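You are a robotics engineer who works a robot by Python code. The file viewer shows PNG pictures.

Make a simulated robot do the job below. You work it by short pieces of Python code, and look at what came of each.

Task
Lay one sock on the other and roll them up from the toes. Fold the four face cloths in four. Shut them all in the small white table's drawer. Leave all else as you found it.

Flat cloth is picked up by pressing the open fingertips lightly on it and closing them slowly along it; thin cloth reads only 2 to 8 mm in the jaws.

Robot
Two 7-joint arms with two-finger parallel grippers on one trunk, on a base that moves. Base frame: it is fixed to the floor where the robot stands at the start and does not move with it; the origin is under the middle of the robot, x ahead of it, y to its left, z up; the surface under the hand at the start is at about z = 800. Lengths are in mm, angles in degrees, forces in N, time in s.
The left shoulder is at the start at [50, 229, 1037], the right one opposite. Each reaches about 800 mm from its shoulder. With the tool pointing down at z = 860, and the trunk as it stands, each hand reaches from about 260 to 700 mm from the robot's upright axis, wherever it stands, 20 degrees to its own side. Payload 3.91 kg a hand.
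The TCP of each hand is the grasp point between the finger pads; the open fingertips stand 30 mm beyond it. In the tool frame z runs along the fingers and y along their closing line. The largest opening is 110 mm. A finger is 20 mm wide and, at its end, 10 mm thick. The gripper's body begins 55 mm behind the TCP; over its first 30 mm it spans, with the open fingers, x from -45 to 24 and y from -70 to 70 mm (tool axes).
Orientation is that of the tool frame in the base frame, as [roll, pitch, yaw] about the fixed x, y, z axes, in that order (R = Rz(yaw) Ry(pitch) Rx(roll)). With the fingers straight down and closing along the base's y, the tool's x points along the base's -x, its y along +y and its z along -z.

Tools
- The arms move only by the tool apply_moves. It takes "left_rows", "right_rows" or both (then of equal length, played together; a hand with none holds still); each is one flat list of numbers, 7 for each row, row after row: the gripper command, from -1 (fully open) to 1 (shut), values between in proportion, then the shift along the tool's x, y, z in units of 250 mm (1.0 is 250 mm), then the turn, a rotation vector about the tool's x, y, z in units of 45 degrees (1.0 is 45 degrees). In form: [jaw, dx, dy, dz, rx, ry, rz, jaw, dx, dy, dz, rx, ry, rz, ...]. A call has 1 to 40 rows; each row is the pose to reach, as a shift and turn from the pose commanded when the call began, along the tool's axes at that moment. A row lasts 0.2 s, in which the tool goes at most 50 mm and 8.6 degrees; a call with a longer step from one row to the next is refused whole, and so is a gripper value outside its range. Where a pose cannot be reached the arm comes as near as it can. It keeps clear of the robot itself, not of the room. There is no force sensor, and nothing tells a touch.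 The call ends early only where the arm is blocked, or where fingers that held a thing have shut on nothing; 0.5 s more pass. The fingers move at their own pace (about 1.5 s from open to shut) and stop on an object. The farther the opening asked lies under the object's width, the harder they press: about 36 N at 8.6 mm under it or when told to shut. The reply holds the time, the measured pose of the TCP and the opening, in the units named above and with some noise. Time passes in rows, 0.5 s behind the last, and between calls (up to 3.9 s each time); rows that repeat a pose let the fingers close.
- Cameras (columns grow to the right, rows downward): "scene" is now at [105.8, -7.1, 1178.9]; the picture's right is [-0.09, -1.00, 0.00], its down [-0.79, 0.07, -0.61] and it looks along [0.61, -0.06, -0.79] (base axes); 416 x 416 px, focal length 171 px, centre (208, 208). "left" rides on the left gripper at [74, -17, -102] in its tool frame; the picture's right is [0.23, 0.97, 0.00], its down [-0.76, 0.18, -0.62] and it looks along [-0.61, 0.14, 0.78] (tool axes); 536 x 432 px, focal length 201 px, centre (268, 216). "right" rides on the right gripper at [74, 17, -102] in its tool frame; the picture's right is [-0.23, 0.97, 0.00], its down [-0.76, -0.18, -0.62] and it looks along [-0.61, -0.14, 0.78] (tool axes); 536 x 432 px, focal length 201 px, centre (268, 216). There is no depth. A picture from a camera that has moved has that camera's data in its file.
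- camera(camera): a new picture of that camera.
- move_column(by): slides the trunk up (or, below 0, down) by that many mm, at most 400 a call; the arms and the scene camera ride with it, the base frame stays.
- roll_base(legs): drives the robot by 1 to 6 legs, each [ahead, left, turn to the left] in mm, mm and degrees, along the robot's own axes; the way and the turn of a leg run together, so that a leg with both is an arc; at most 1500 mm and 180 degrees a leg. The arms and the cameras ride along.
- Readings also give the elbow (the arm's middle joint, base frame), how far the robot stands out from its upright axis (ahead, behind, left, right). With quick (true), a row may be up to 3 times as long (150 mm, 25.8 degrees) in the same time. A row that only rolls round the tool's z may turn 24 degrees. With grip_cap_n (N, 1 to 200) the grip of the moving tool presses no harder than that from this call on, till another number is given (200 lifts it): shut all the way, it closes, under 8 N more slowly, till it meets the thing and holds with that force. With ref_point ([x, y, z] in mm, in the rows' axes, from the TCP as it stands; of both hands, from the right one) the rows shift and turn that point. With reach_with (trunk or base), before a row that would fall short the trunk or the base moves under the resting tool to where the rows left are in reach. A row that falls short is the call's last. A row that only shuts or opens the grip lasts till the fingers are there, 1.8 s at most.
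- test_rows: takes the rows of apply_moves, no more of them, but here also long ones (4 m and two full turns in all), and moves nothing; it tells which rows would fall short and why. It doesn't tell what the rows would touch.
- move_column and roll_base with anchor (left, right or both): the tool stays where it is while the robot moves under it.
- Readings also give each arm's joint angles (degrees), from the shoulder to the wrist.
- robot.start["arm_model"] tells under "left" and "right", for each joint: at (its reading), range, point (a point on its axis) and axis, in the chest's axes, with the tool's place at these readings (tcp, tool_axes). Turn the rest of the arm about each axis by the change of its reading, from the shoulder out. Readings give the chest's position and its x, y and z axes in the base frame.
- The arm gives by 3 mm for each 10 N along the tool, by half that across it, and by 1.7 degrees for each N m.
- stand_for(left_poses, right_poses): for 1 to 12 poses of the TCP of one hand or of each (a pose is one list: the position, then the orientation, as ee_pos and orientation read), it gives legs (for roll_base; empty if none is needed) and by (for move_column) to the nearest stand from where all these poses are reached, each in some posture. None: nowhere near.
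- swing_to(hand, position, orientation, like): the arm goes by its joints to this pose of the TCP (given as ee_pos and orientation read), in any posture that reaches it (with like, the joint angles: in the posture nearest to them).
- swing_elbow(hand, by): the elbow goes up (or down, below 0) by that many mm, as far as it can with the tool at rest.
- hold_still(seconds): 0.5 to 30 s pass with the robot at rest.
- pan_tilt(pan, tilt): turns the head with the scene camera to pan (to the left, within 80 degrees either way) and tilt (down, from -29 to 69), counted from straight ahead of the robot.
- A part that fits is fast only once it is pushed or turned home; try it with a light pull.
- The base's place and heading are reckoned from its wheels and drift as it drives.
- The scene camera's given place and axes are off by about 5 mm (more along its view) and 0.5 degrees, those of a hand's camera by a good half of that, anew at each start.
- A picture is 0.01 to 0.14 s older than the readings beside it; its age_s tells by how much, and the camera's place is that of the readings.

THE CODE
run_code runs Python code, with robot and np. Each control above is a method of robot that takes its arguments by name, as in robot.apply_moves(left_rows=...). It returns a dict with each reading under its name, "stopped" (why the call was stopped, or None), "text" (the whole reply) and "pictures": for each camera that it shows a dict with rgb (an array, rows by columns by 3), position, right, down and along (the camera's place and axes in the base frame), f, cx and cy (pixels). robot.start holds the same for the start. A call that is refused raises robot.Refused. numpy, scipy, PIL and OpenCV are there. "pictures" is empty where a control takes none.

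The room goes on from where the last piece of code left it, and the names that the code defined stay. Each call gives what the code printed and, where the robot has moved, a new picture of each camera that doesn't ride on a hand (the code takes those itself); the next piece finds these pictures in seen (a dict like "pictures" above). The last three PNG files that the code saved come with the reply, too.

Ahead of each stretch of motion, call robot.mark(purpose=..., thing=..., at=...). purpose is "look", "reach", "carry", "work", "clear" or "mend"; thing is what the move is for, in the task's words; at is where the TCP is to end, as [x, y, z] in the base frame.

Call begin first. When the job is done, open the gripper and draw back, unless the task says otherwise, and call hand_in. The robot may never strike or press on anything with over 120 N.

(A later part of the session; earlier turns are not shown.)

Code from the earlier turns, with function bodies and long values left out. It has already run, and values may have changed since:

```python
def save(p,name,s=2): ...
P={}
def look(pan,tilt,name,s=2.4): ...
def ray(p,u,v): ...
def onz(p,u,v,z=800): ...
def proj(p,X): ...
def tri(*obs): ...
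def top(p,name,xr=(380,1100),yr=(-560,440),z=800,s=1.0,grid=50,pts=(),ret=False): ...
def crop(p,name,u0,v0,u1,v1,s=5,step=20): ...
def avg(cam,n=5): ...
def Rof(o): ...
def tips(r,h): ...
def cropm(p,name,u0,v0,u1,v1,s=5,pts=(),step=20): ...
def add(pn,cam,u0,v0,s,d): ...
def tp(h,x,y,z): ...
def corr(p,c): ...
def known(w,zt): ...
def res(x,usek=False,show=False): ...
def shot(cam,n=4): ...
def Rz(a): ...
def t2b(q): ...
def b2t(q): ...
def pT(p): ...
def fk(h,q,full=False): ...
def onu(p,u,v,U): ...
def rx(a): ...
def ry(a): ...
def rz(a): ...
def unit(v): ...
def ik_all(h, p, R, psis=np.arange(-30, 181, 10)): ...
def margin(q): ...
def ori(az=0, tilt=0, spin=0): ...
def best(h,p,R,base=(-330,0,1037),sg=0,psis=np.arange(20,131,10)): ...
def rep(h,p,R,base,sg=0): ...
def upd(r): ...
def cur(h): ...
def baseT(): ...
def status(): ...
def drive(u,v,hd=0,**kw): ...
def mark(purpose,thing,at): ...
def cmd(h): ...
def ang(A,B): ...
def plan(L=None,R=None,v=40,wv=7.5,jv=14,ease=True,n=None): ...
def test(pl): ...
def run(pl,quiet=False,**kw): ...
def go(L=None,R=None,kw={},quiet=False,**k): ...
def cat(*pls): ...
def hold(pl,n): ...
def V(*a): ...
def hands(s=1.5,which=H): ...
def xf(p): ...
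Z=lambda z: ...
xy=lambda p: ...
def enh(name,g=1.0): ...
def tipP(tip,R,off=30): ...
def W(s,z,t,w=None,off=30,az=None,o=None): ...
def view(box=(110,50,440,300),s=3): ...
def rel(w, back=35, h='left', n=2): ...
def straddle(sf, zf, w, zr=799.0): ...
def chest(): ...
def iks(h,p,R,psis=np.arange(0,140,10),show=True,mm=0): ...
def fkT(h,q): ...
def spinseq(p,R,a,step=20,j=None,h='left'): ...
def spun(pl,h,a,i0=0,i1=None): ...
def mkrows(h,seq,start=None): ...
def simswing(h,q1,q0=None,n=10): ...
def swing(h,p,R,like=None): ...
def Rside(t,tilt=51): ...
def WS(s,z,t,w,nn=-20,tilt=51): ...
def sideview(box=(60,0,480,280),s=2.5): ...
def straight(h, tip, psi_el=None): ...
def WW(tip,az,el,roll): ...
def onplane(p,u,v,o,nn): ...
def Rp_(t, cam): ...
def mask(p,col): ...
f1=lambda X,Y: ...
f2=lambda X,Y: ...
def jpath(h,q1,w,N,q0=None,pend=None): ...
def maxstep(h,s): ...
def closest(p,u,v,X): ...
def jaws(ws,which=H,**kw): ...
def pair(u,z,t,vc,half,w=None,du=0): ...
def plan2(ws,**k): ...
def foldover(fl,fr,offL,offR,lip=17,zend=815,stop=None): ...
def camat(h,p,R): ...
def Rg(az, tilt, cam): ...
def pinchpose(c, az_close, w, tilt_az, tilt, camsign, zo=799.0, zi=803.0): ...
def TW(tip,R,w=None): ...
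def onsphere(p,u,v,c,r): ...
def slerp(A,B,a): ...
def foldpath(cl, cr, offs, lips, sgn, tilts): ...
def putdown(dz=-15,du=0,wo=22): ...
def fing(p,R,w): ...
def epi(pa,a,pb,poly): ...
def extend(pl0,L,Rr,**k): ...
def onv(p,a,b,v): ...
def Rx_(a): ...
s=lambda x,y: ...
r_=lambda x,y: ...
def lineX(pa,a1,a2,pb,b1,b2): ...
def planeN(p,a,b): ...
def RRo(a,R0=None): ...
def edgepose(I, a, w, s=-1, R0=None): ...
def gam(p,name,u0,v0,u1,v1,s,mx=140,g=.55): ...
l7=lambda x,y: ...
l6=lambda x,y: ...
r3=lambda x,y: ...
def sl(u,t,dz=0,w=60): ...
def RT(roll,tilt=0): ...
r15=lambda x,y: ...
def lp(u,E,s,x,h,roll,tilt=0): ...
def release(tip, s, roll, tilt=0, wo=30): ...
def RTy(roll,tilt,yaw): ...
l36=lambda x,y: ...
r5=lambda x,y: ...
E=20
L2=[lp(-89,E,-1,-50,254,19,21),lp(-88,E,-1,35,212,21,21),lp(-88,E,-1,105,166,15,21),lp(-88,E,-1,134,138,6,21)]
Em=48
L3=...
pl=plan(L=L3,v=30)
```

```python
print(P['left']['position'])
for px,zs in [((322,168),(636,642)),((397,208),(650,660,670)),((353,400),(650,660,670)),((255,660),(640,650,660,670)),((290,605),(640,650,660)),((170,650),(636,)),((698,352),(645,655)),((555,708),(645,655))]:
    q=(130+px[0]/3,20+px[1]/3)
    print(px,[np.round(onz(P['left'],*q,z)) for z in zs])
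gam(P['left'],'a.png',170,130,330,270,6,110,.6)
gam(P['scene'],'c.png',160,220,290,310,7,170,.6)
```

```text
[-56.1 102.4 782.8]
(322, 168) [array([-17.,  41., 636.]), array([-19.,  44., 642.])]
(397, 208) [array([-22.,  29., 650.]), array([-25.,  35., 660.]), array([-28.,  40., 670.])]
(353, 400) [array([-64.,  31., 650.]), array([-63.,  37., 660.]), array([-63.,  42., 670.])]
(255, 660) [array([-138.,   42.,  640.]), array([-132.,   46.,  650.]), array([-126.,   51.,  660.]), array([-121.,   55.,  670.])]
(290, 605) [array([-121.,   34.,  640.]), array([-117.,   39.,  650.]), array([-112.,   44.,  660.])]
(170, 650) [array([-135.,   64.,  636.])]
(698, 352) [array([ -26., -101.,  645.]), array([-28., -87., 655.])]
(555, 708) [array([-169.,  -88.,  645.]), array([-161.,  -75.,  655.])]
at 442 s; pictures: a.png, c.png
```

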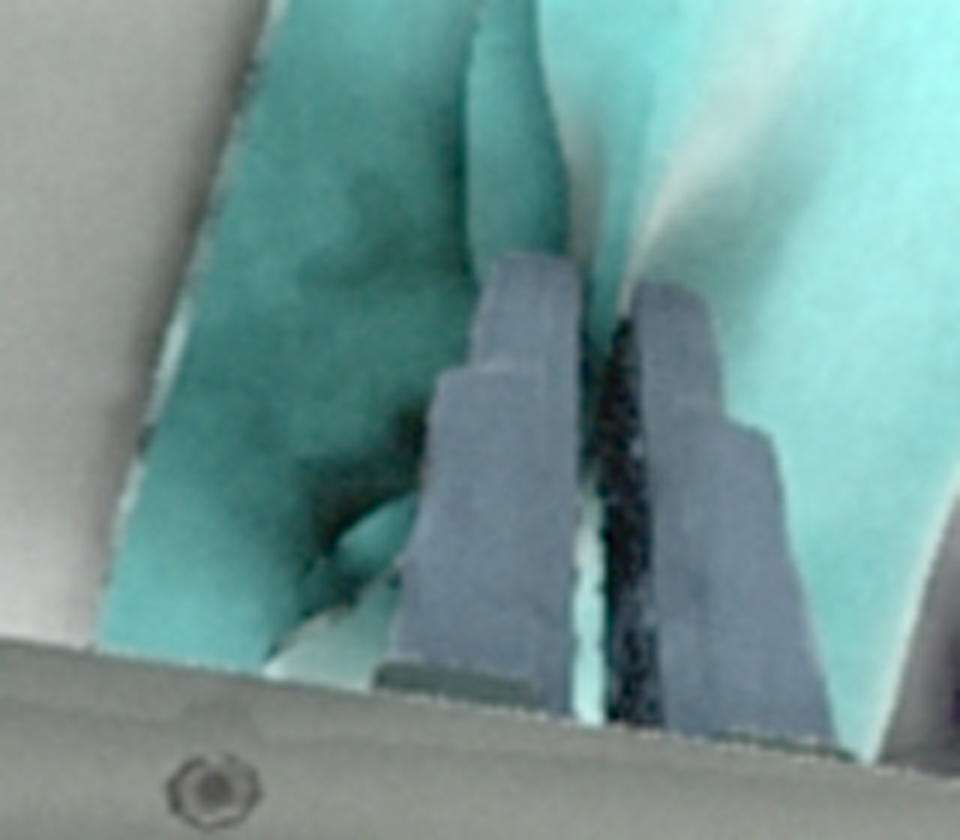

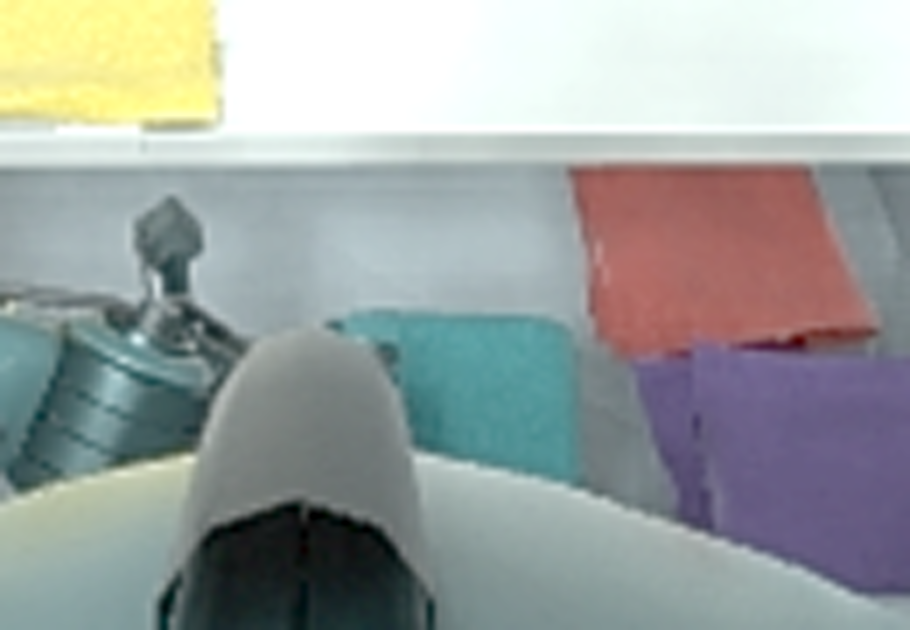

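```python
tip=V(-82,23,651)
mark('work','teal face cloth',TW(tip,RT(-30,19))[0])
go(L=[lp(-82,Em,-1,25,25,-30,19)],v=12,ease=False)
rel=release(tip,-1,30,tilt=19)
print([ (np.round(tipP(*r[:2])) if False else np.round(r[0]),r[2]) for r in rel])
mark('clear','teal face cloth',rel[-1][0])
run({'left':rel})
P['scene']=pT(shot('scene',8));P['left']=pT(shot('left',8))
gam(P['left'],'a.png',200,60,460,280,4,130,.6)
```

```text
left [-92.   36.7 676.3] err [-0.2 -0.5  0.7] 0.0deg w 5.3 q [  63   26 -119  107   13  -41  -53]
[(array([-92.,  40., 674.]), 16), (array([-92.,  43., 674.]), 26), (array([-92.,  45., 675.]), 30), (array([-92.,  50., 687.]), 30), (array([-92.,  61., 707.]), 30), (array([-92.,  62., 739.]), 30), (array([-92.,  53., 771.]), 30)]
left [-91.   53.7 772. ] err [0.8 0.4 0.7] 0.3deg w 30.0 q [  83   17 -120  119   46  -68  -61]
at 445 s; pictures: scene, a.png
```

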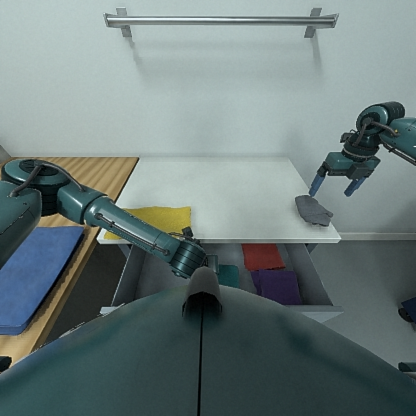

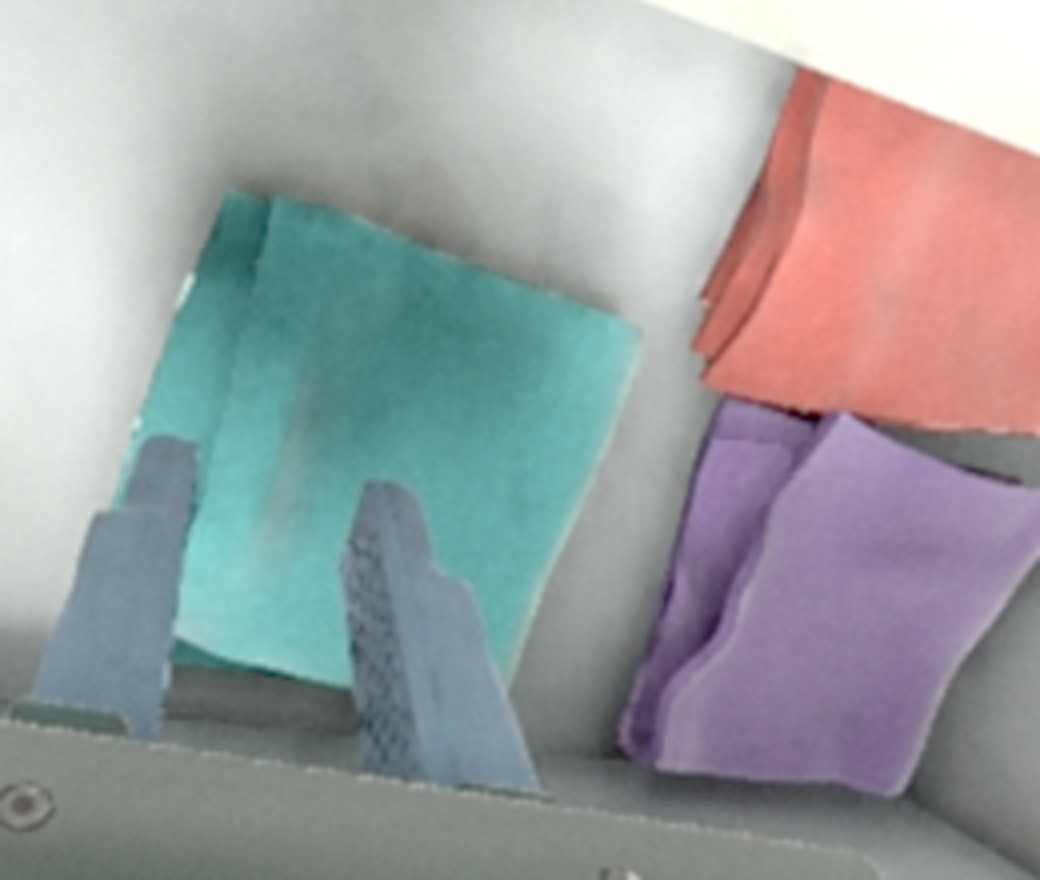

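```python
mark('reach','yellow face cloth',(66,365,835))
w=TW((-80,135,800),RT(-10,14))+(33,)
pl=plan(L=[w]);print(test(pl)['text'][:100]);run(pl)
P['scene']=pT(shot('scene',8));P['left']=pT(shot('left',8))
gam(P['left'],'a.png',250,80,450,260,5,130,.6)
hands(1.5,['left'])
```

```text
4 rows: every row is in reach
every row is in reach
left [-87.2 140.1 828.9] err [0.1 0.1 0.2] 0.2deg w 30.0 q [  95   39 -121  131   57  -59  -76]
at 446 s; pictures: scene, a.png, h.png
```

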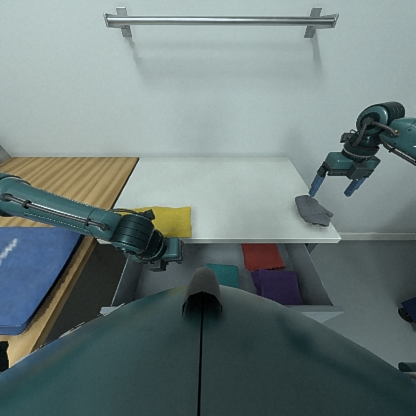

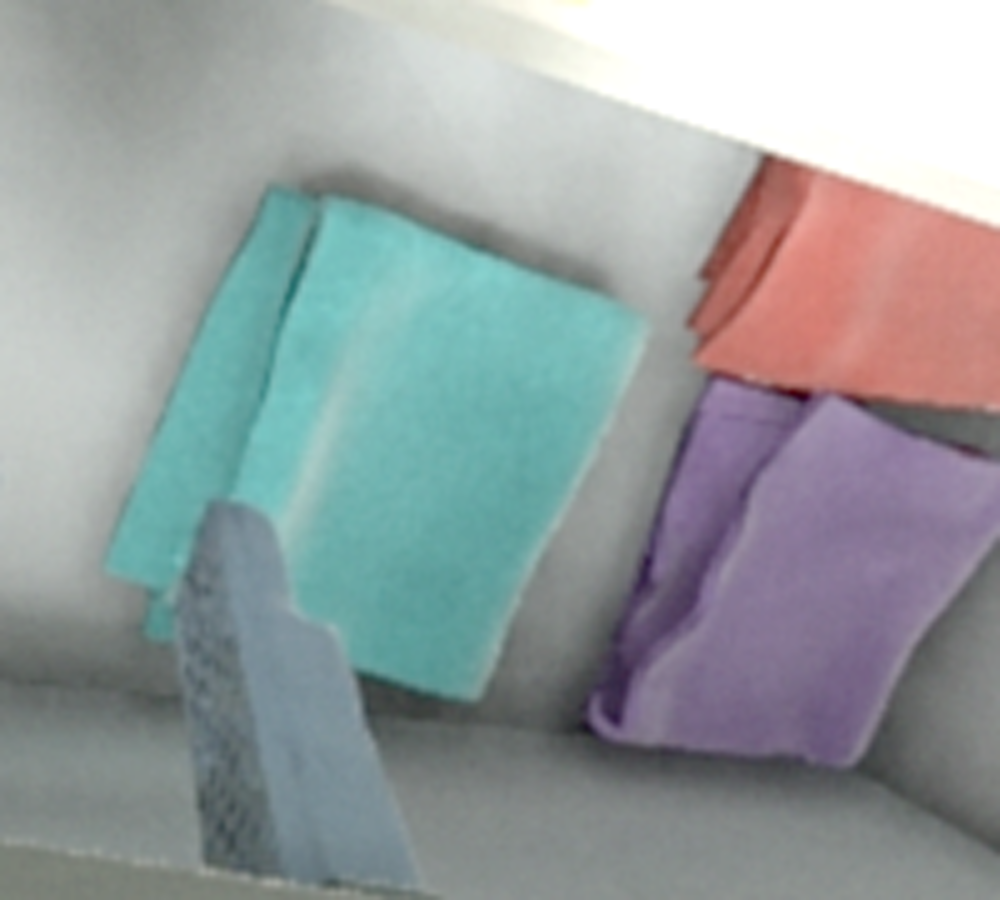

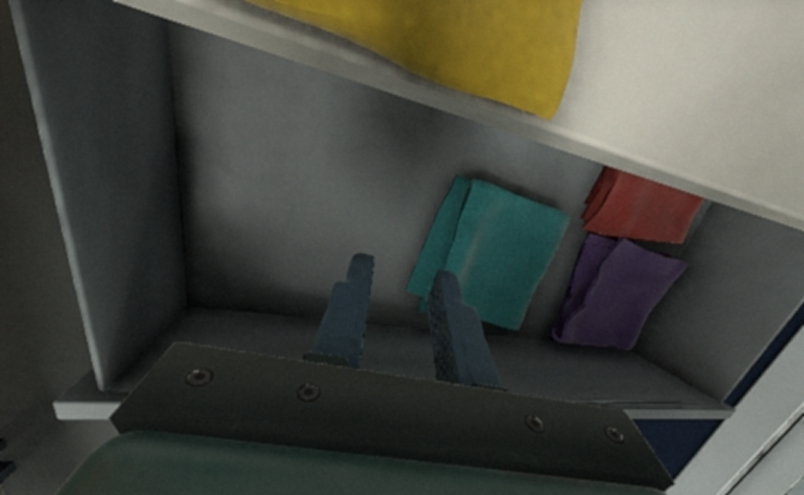

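```python
top(P['scene'],'a.png',(-60,220),(40,460),806,2.2,50)
R0=ori(0,0,180)
I=V(66,348,807)
pre=edgepose(I+Z(45),10,33,-1,R0)
L=[TW((-55,200,850),RT(-10,9))+(33,),TW((20,320,872),RT(-10,3))+(33,),pre]
pl=plan(L=L+[edgepose(I,10,33,-1,R0),edgepose(I,16,14,-1,R0)])
t=test(pl);print(t['text'][:400])
```

```text
11 rows: every row is in reach
every row is in reach
at 446 s; pictures: scene, a.png
```

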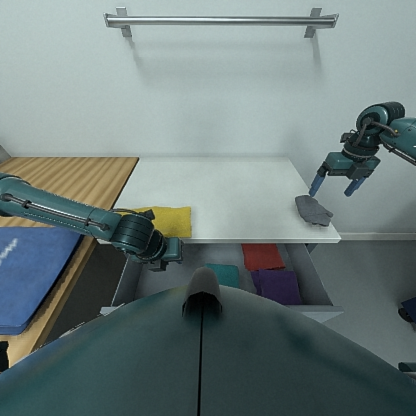

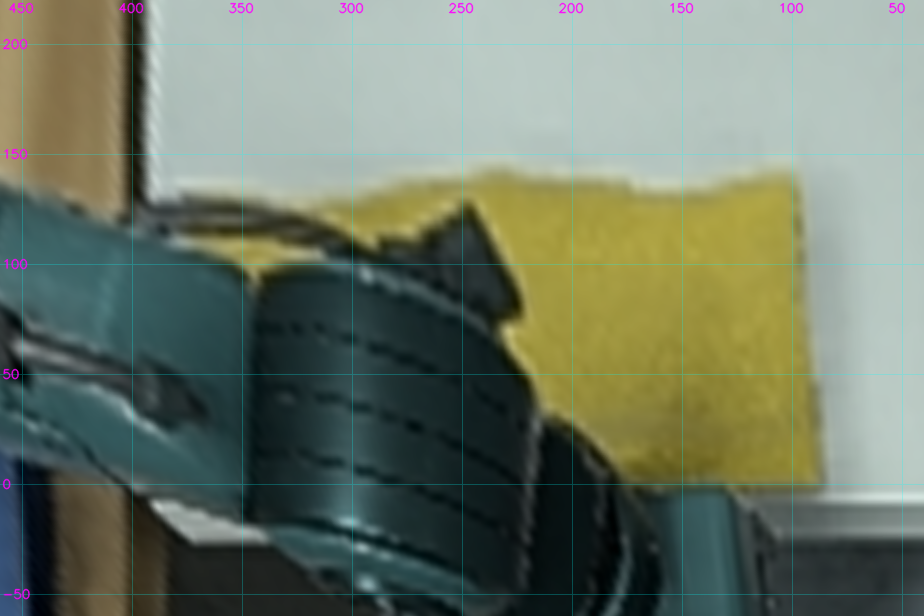

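```python
mark('reach','yellow face cloth',pre[0])
go(L=L)
P['left']=pT(shot('left',6))
top(P['left'],'a.png',(-40,170),(250,430),804,4.5,25)
hands(1.6,['left'])
```

```text
left [ 65.8 369.9 879.1] err [-0.2  0.5  0.4] 0.3deg w 33.0 q [ 103   57 -119   87  108  -68 -156]
at 449 s; pictures: scene, a.png, h.png
```

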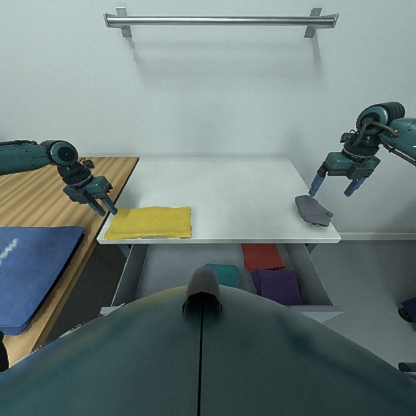

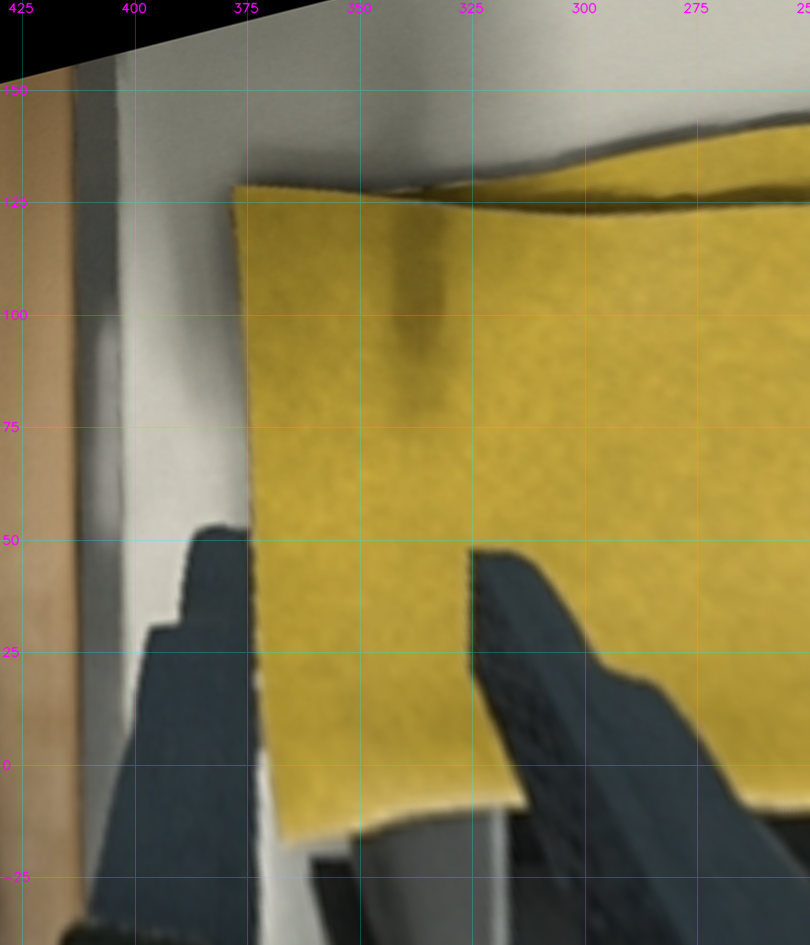

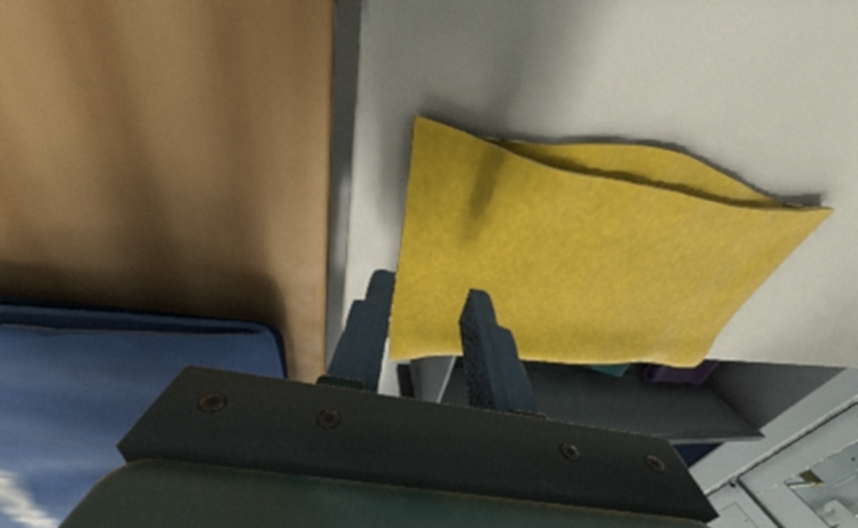

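```python
R0=ori(0,0,183);I=V(61,343,807)
mark('reach','yellow face cloth',edgepose(I,10,36,-1,R0)[0])
go(L=[edgepose(I+Z(14),10,36,-1,R0),edgepose(I,10,36,-1,R0)],v=20)
```

```text
left [ 61.  366.2 835.1] err [-0.   0.3  1.7] 0.2deg w 36.1 q [  98   56 -121   86  107  -62 -154]
at 450 s; pictures: scene
```

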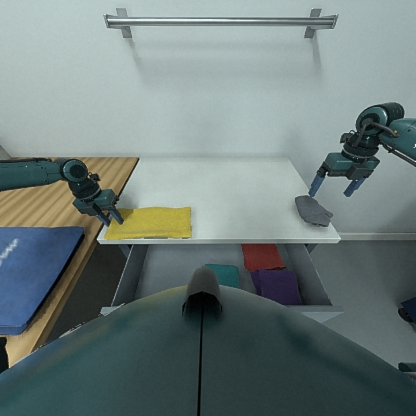

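```python
rows=[edgepose(I,11,31,-1,R0),edgepose(I,12.5,26,-1,R0),edgepose(I,15.5,20,-1,R0),edgepose(I,16,14,-1,R0)]
last=rows[-1]
rows+= [(last[0],last[1],0),(last[0],last[1],0)]
run({'left':rows})
P['left']=pT(shot('left',6))
gam(P['left'],'a.png',180,50,420,270,4,200,.7)
```

```text
left [ 61.8 357.6 836.3] err [ 0.8 -0.3  2.4] 0.3deg w 6.4 q [  96   57 -118   85  112  -61 -158]
at 452 s; pictures: scene, a.png
```

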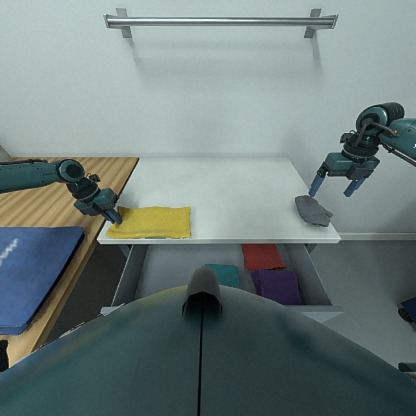

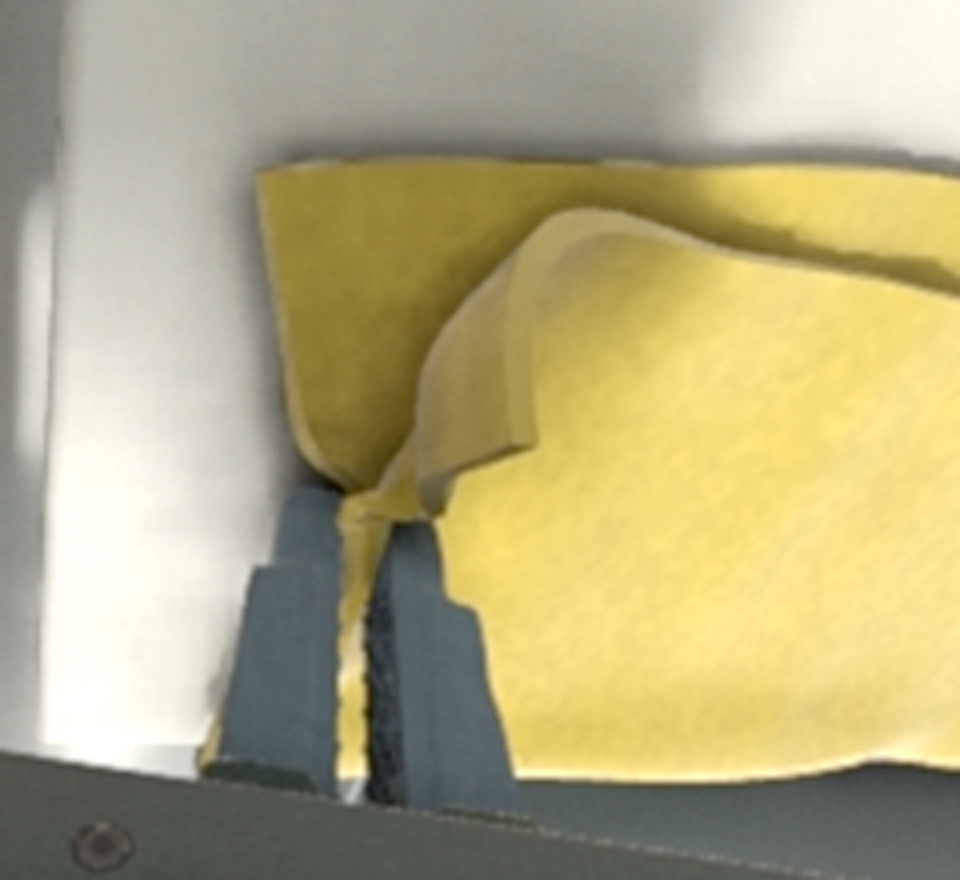

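```python
mark('carry','yellow face cloth',(-113,25,930))
Rr=Rx_(-18)@R0
go(L=[TW((61,340,842),Rr)],v=25)
P['left']=pT(shot('left',6));P['scene']=pT(shot('scene',6))
gam(P['left'],'a.png',180,50,420,270,4,200,.7)
gam(P['scene'],'b.png',80,170,200,260,8,230,.8)
```

```text
left [ 60.4 349.5 871.3] err [-0.6  0.2  0.8] 0.1deg w 4.5 q [ 101   58 -118   87  115  -64 -157]
at 454 s; pictures: scene, a.png, b.png
```

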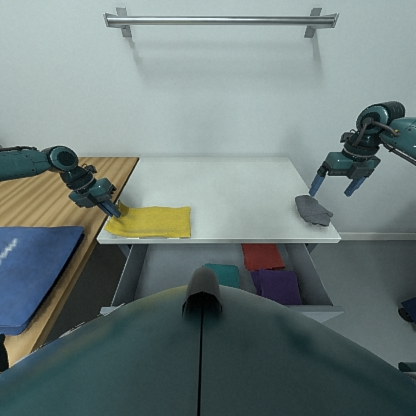

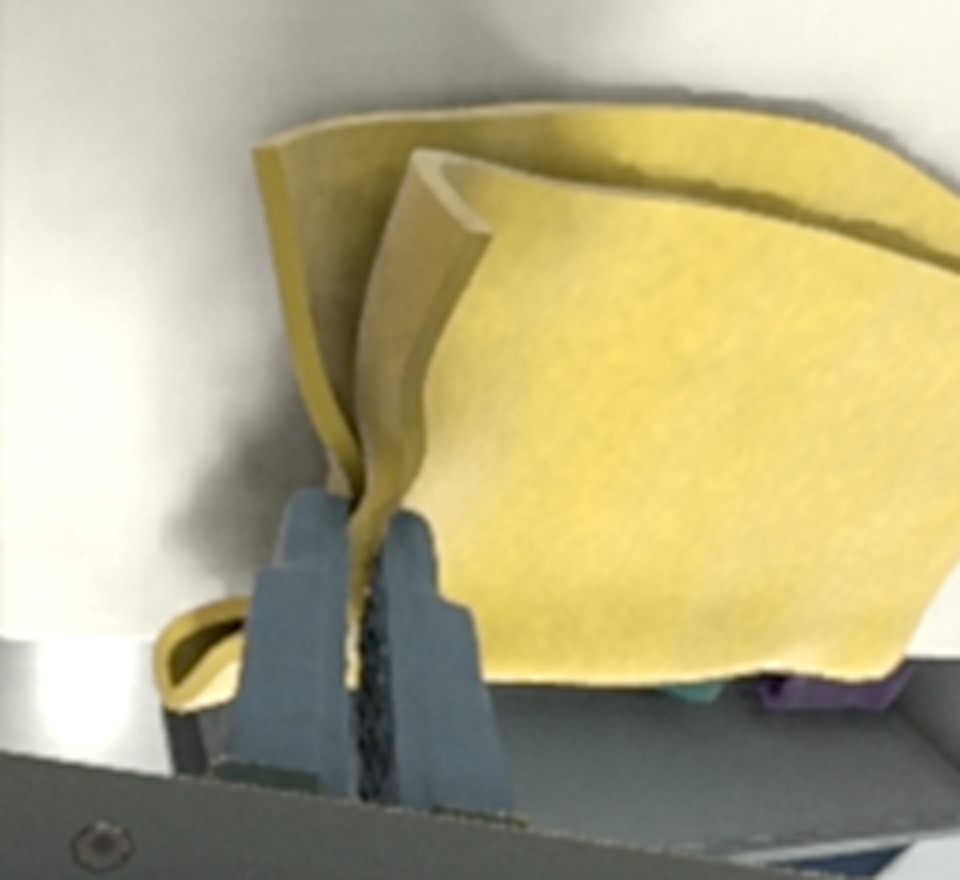

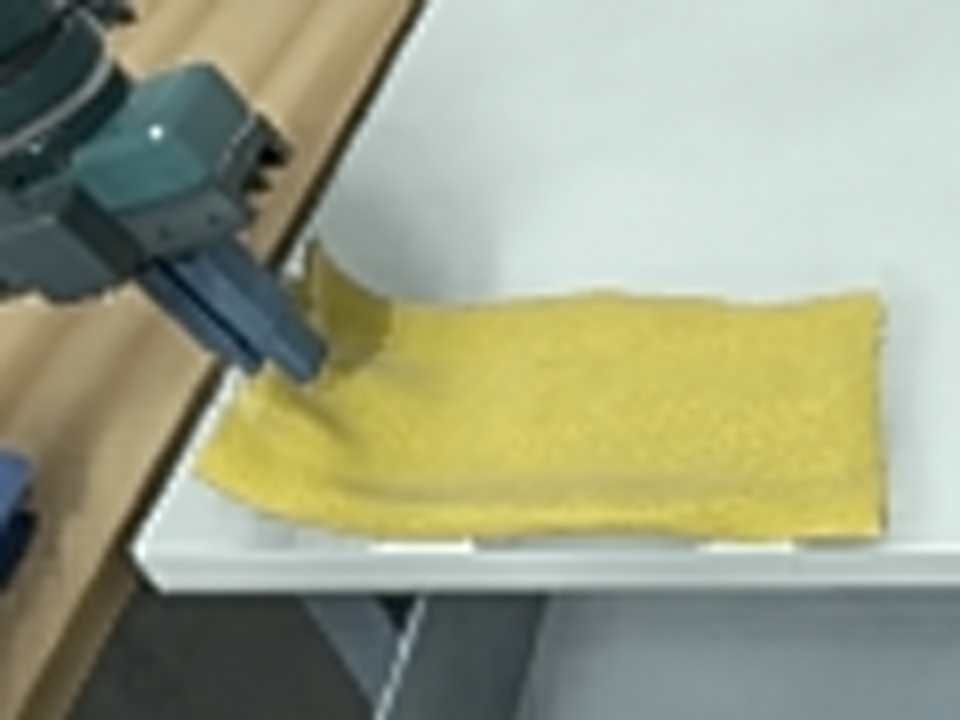

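```python
L=[TW((61,318,900),Rx_(-17)@R0),TW((61,275,975),Rx_(-13)@R0)]
L_=[TW((58,215,1040),Rx_(-8)@R0),TW((45,160,1078),RT(-3,0)),TW((-60,130,1080),RT(0,0)),TW((-113,100,1030),RT(0,0)),TW((-113,60,905),RT(-6,0))]
print(test(plan(L=L+L_))['text'][:400])
go(L=L,v=32)
P['left']=pT(shot('left',6));P['scene']=pT(shot('scene',6))
gam(P['left'],'a.png',180,50,420,270,4,200,.7)
gam(P['scene'],'b.png',60,110,210,260,6,230,.8)
```

```text
17 rows: every row is in reach
every row is in reach
left [  60.8  282.  1004.6] err [-0.2  0.3  0.4] 0.3deg w 4.5 q [ 115   51 -113   92  116  -79 -140]
at 455 s; pictures: scene, a.png, b.png
```

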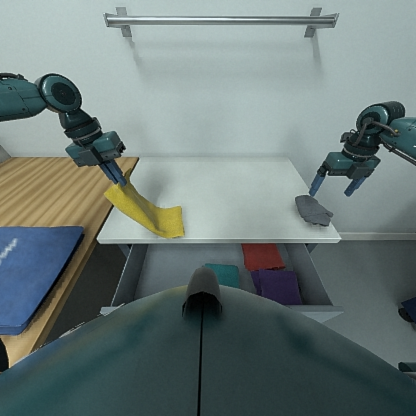

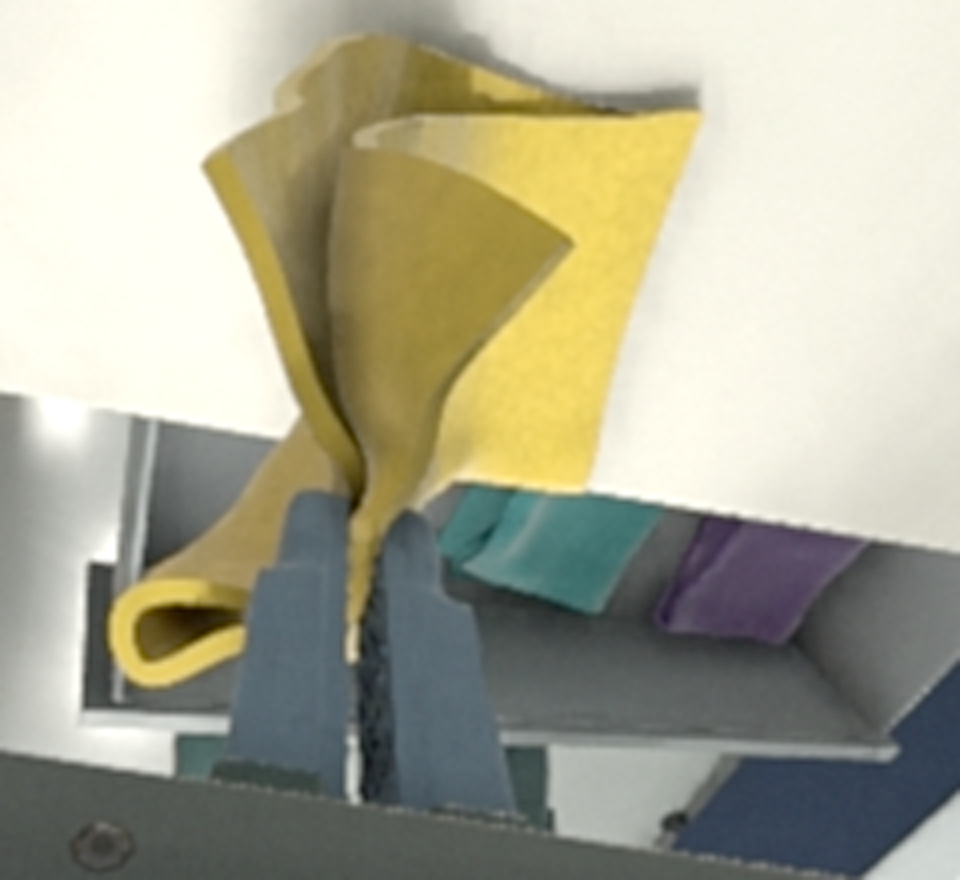

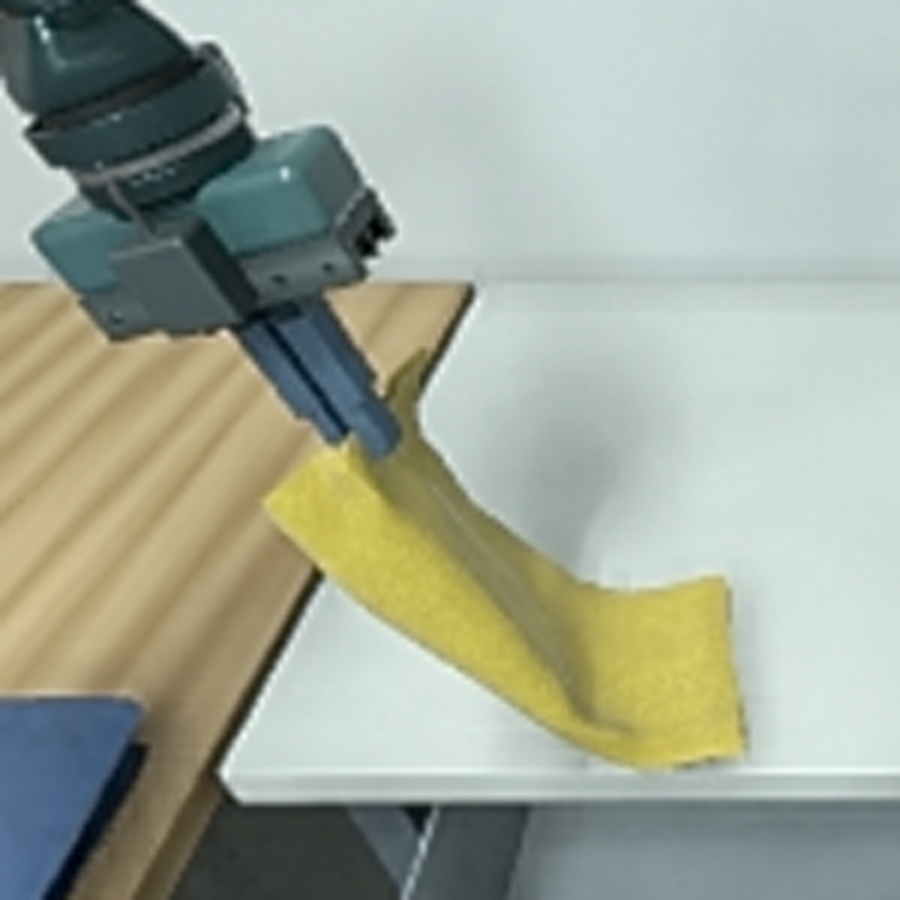

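```python
L_=[TW((58,215,1045),Rx_(-8)@R0),TW((45,165,1085),RT(-3,0)),TW((-55,135,1090),RT(0,0)),TW((-105,100,1040),RT(0,0)),TW((-108,55,935),RT(-6,0))]
pl=plan(L=L_,v=36);print(test(pl)['text'][:100])
run(pl)
P['scene']=pT(shot('scene',8));P['left']=pT(shot('left',8));P['right']=pT(shot('right',8))
gam(P['left'],'a.png',180,40,420,280,4,190,.6)
gam(P['right'],'b.png',0,150,240,330,4,200,.6)
gam(P['scene'],'c.png',140,210,260,310,8,190,.6)
```

```text
14 rows: every row is in reach
every row is in reach
left [-107.2   57.8  965. ] err [ 0.8 -0.3  0.2] 0.3deg w 4.5 q [ 122   20 -114  121  111  -60  -89]
at 461 s; pictures: scene, a.png, b.png, c.png
```

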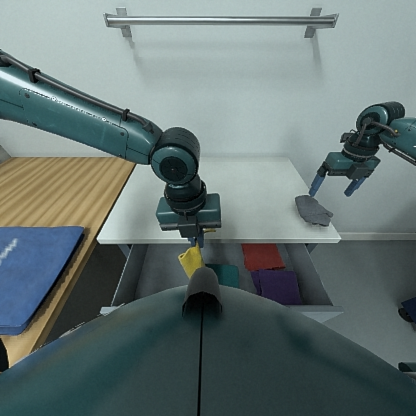

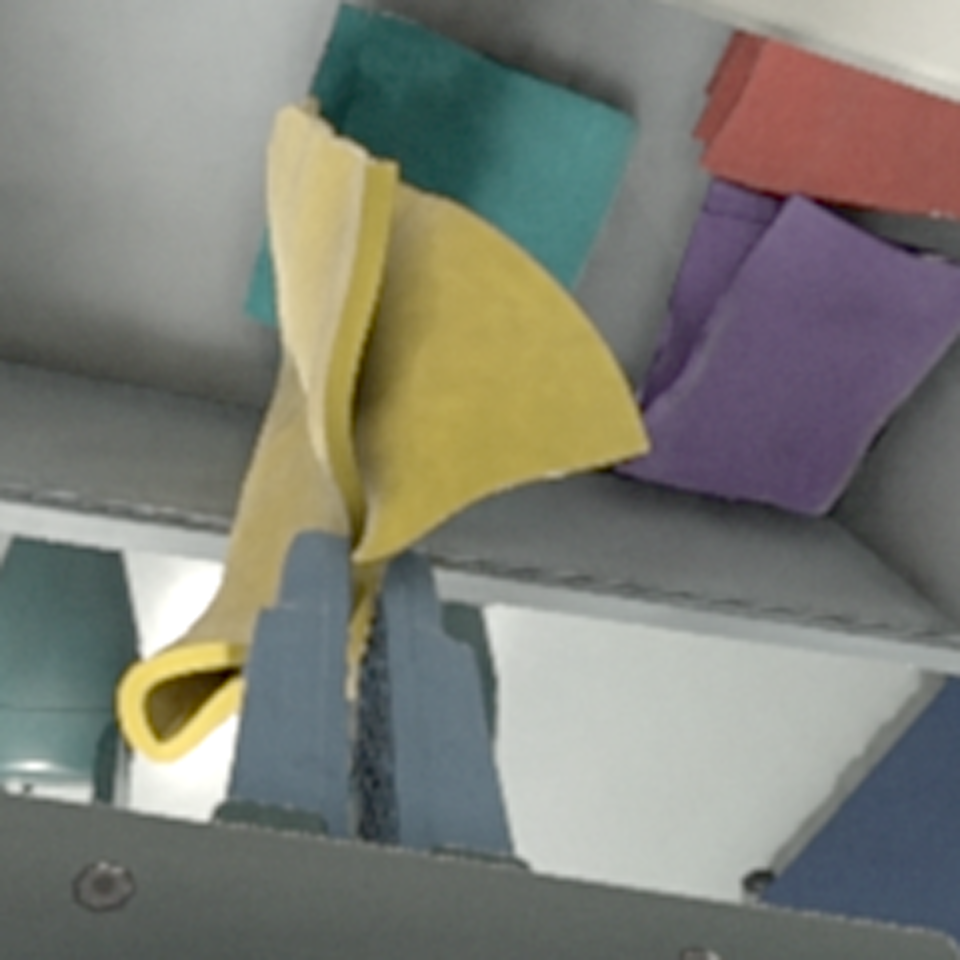

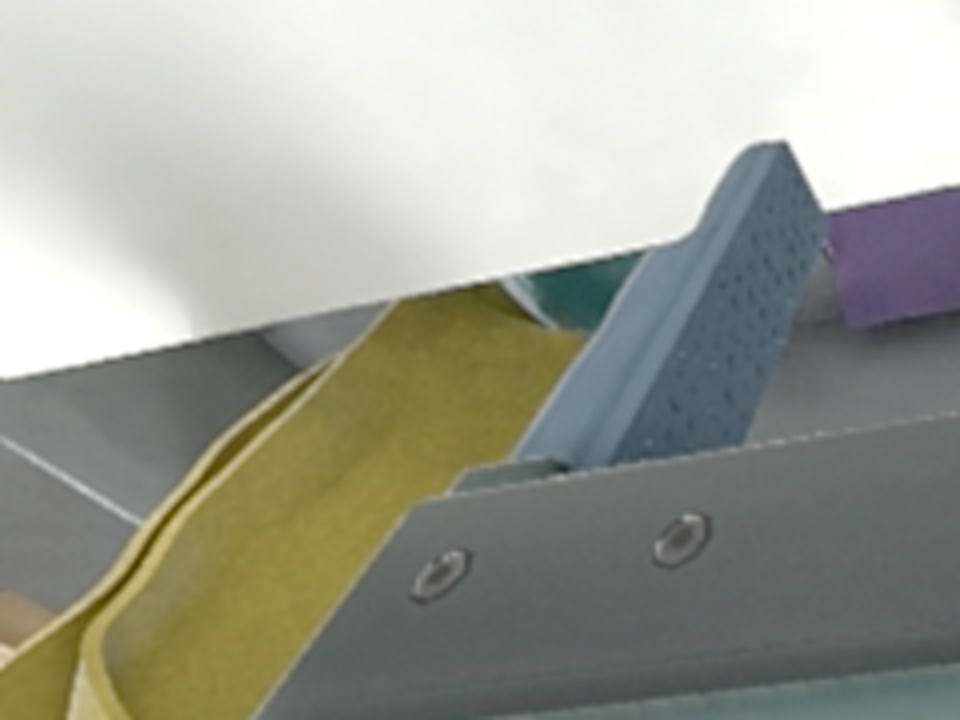

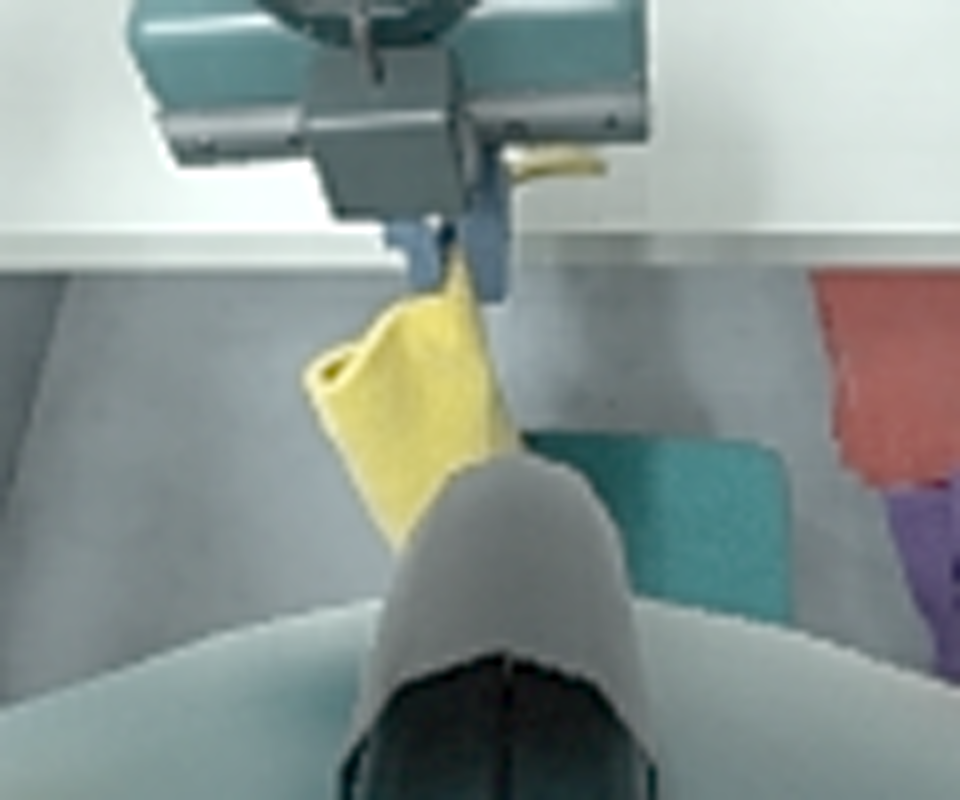

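```python
Lp=lambda x,y:(P['left'],180+x/4,40+y/4)
Sp=lambda x,y:(P['scene'],140+x/8,210+y/8)
Rp=lambda x,y:(P['right'],0+x/4,150+y/4)
print('tube top',tri(Lp(150,750),Sp(318,385)))
print('flop corner',tri(Lp(648,448),Sp(605,165)))
print('+v corner',[np.round(onz(*Lp(392,165),z)) for z in (920,935,950,965)])
print('r edge',[np.round(onv(*Rp(400,298),v)) for v in (20,45,70)])
print('r bottom',[np.round(onv(*Rp(500,288),v)) for v in (10,30,50,70)],[np.round(onv(*Rp(550,328),v)) for v in (10,30,50,70)],[np.round(onv(*Rp(590,332),v)) for v in (10,30,50,70)])
print('L far bottom',[np.round(onz(*Lp(312,100),z)) for z in (660,700,800)],[np.round(onz(*Lp(285,108),z)) for z in (660,700,800)])
gam(P['right'],'b.png',0,200,200,400,5,200,.6)
print(P['left']['position'])
```

```text
tube top (array([-149.3,   90.5,  942.6]), [1.4, 1.4])
flop corner (array([-72.9,  13.1, 936.9]), [0.7, 0.7])
+v corner [array([-45.,  63., 920.]), array([-44.,  65., 935.]), array([-42.,  68., 950.]), array([-41.,  70., 965.])]
r edge [array([-34.,  20., 748.]), array([-46.,  45., 728.]), array([-58.,  70., 708.])]
r bottom [array([-64.,  10., 709.]), array([-75.,  30., 691.]), array([-86.,  50., 673.]), array([-97.,  70., 654.])] [array([-102.,   10.,  702.]), array([-115.,   30.,  683.]), array([-129.,   50.,  664.]), array([-142.,   70.,  645.])] [array([-126.,   10.,  681.]), array([-140.,   30.,  661.]), array([-155.,   50.,  641.]), array([-169.,   70.,  621.])]
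L far bottom [array([-51.,  58., 660.]), array([-49.,  61., 700.]), array([-45.,  68., 800.])] [array([-56.,  68., 660.]), array([-53.,  70., 700.]), array([-48.,  75., 800.])]
[ -33.6   86.5 1064.1]
at 461 s; pictures: b.png
```

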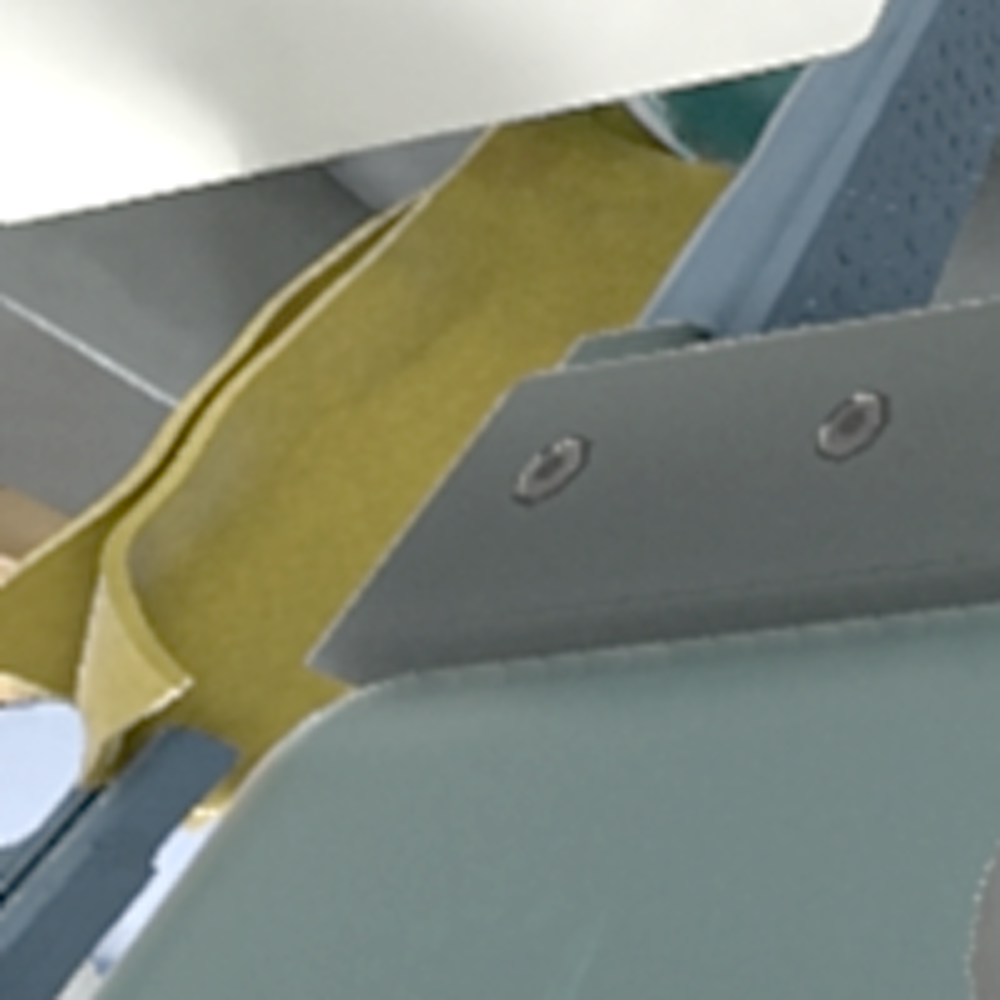

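```python
L2=[lp(-104,0,1,78,288,12,2),lp(-101,0,1,135,262,17,3),lp(-100,0,1,200,232,18,3),lp(-100,0,1,252,202,13,3),lp(-100,0,1,272,178,6,3)]
pl=plan(L=L2,v=44);t=test(pl)['text'];print(t[:200])
if 'every row' in t:
    mark('work','yellow face cloth',L2[-1][0])
    run(pl)
    P['scene']=pT(shot('scene',8));P['left']=pT(shot('left',8));P['right']=pT(shot('right',8))
    gam(P['left'],'a.png',180,20,460,260,3.6,190,.6)
    gam(P['right'],'b.png',0,200,160,320,6,200,.6)
    gam(P['scene'],'c.png',90,210,230,320,7,190,.6)
```

```text
8 rows: every row is in reach
every row is in reach
left [-101.2  275.1  834.1] err [ 0.4 -0.1  0.3] 0.2deg w 4.5 q [ 101   66 -125  131   76  -62 -113]
at 464 s; pictures: scene, a.png, b.png, c.png
```

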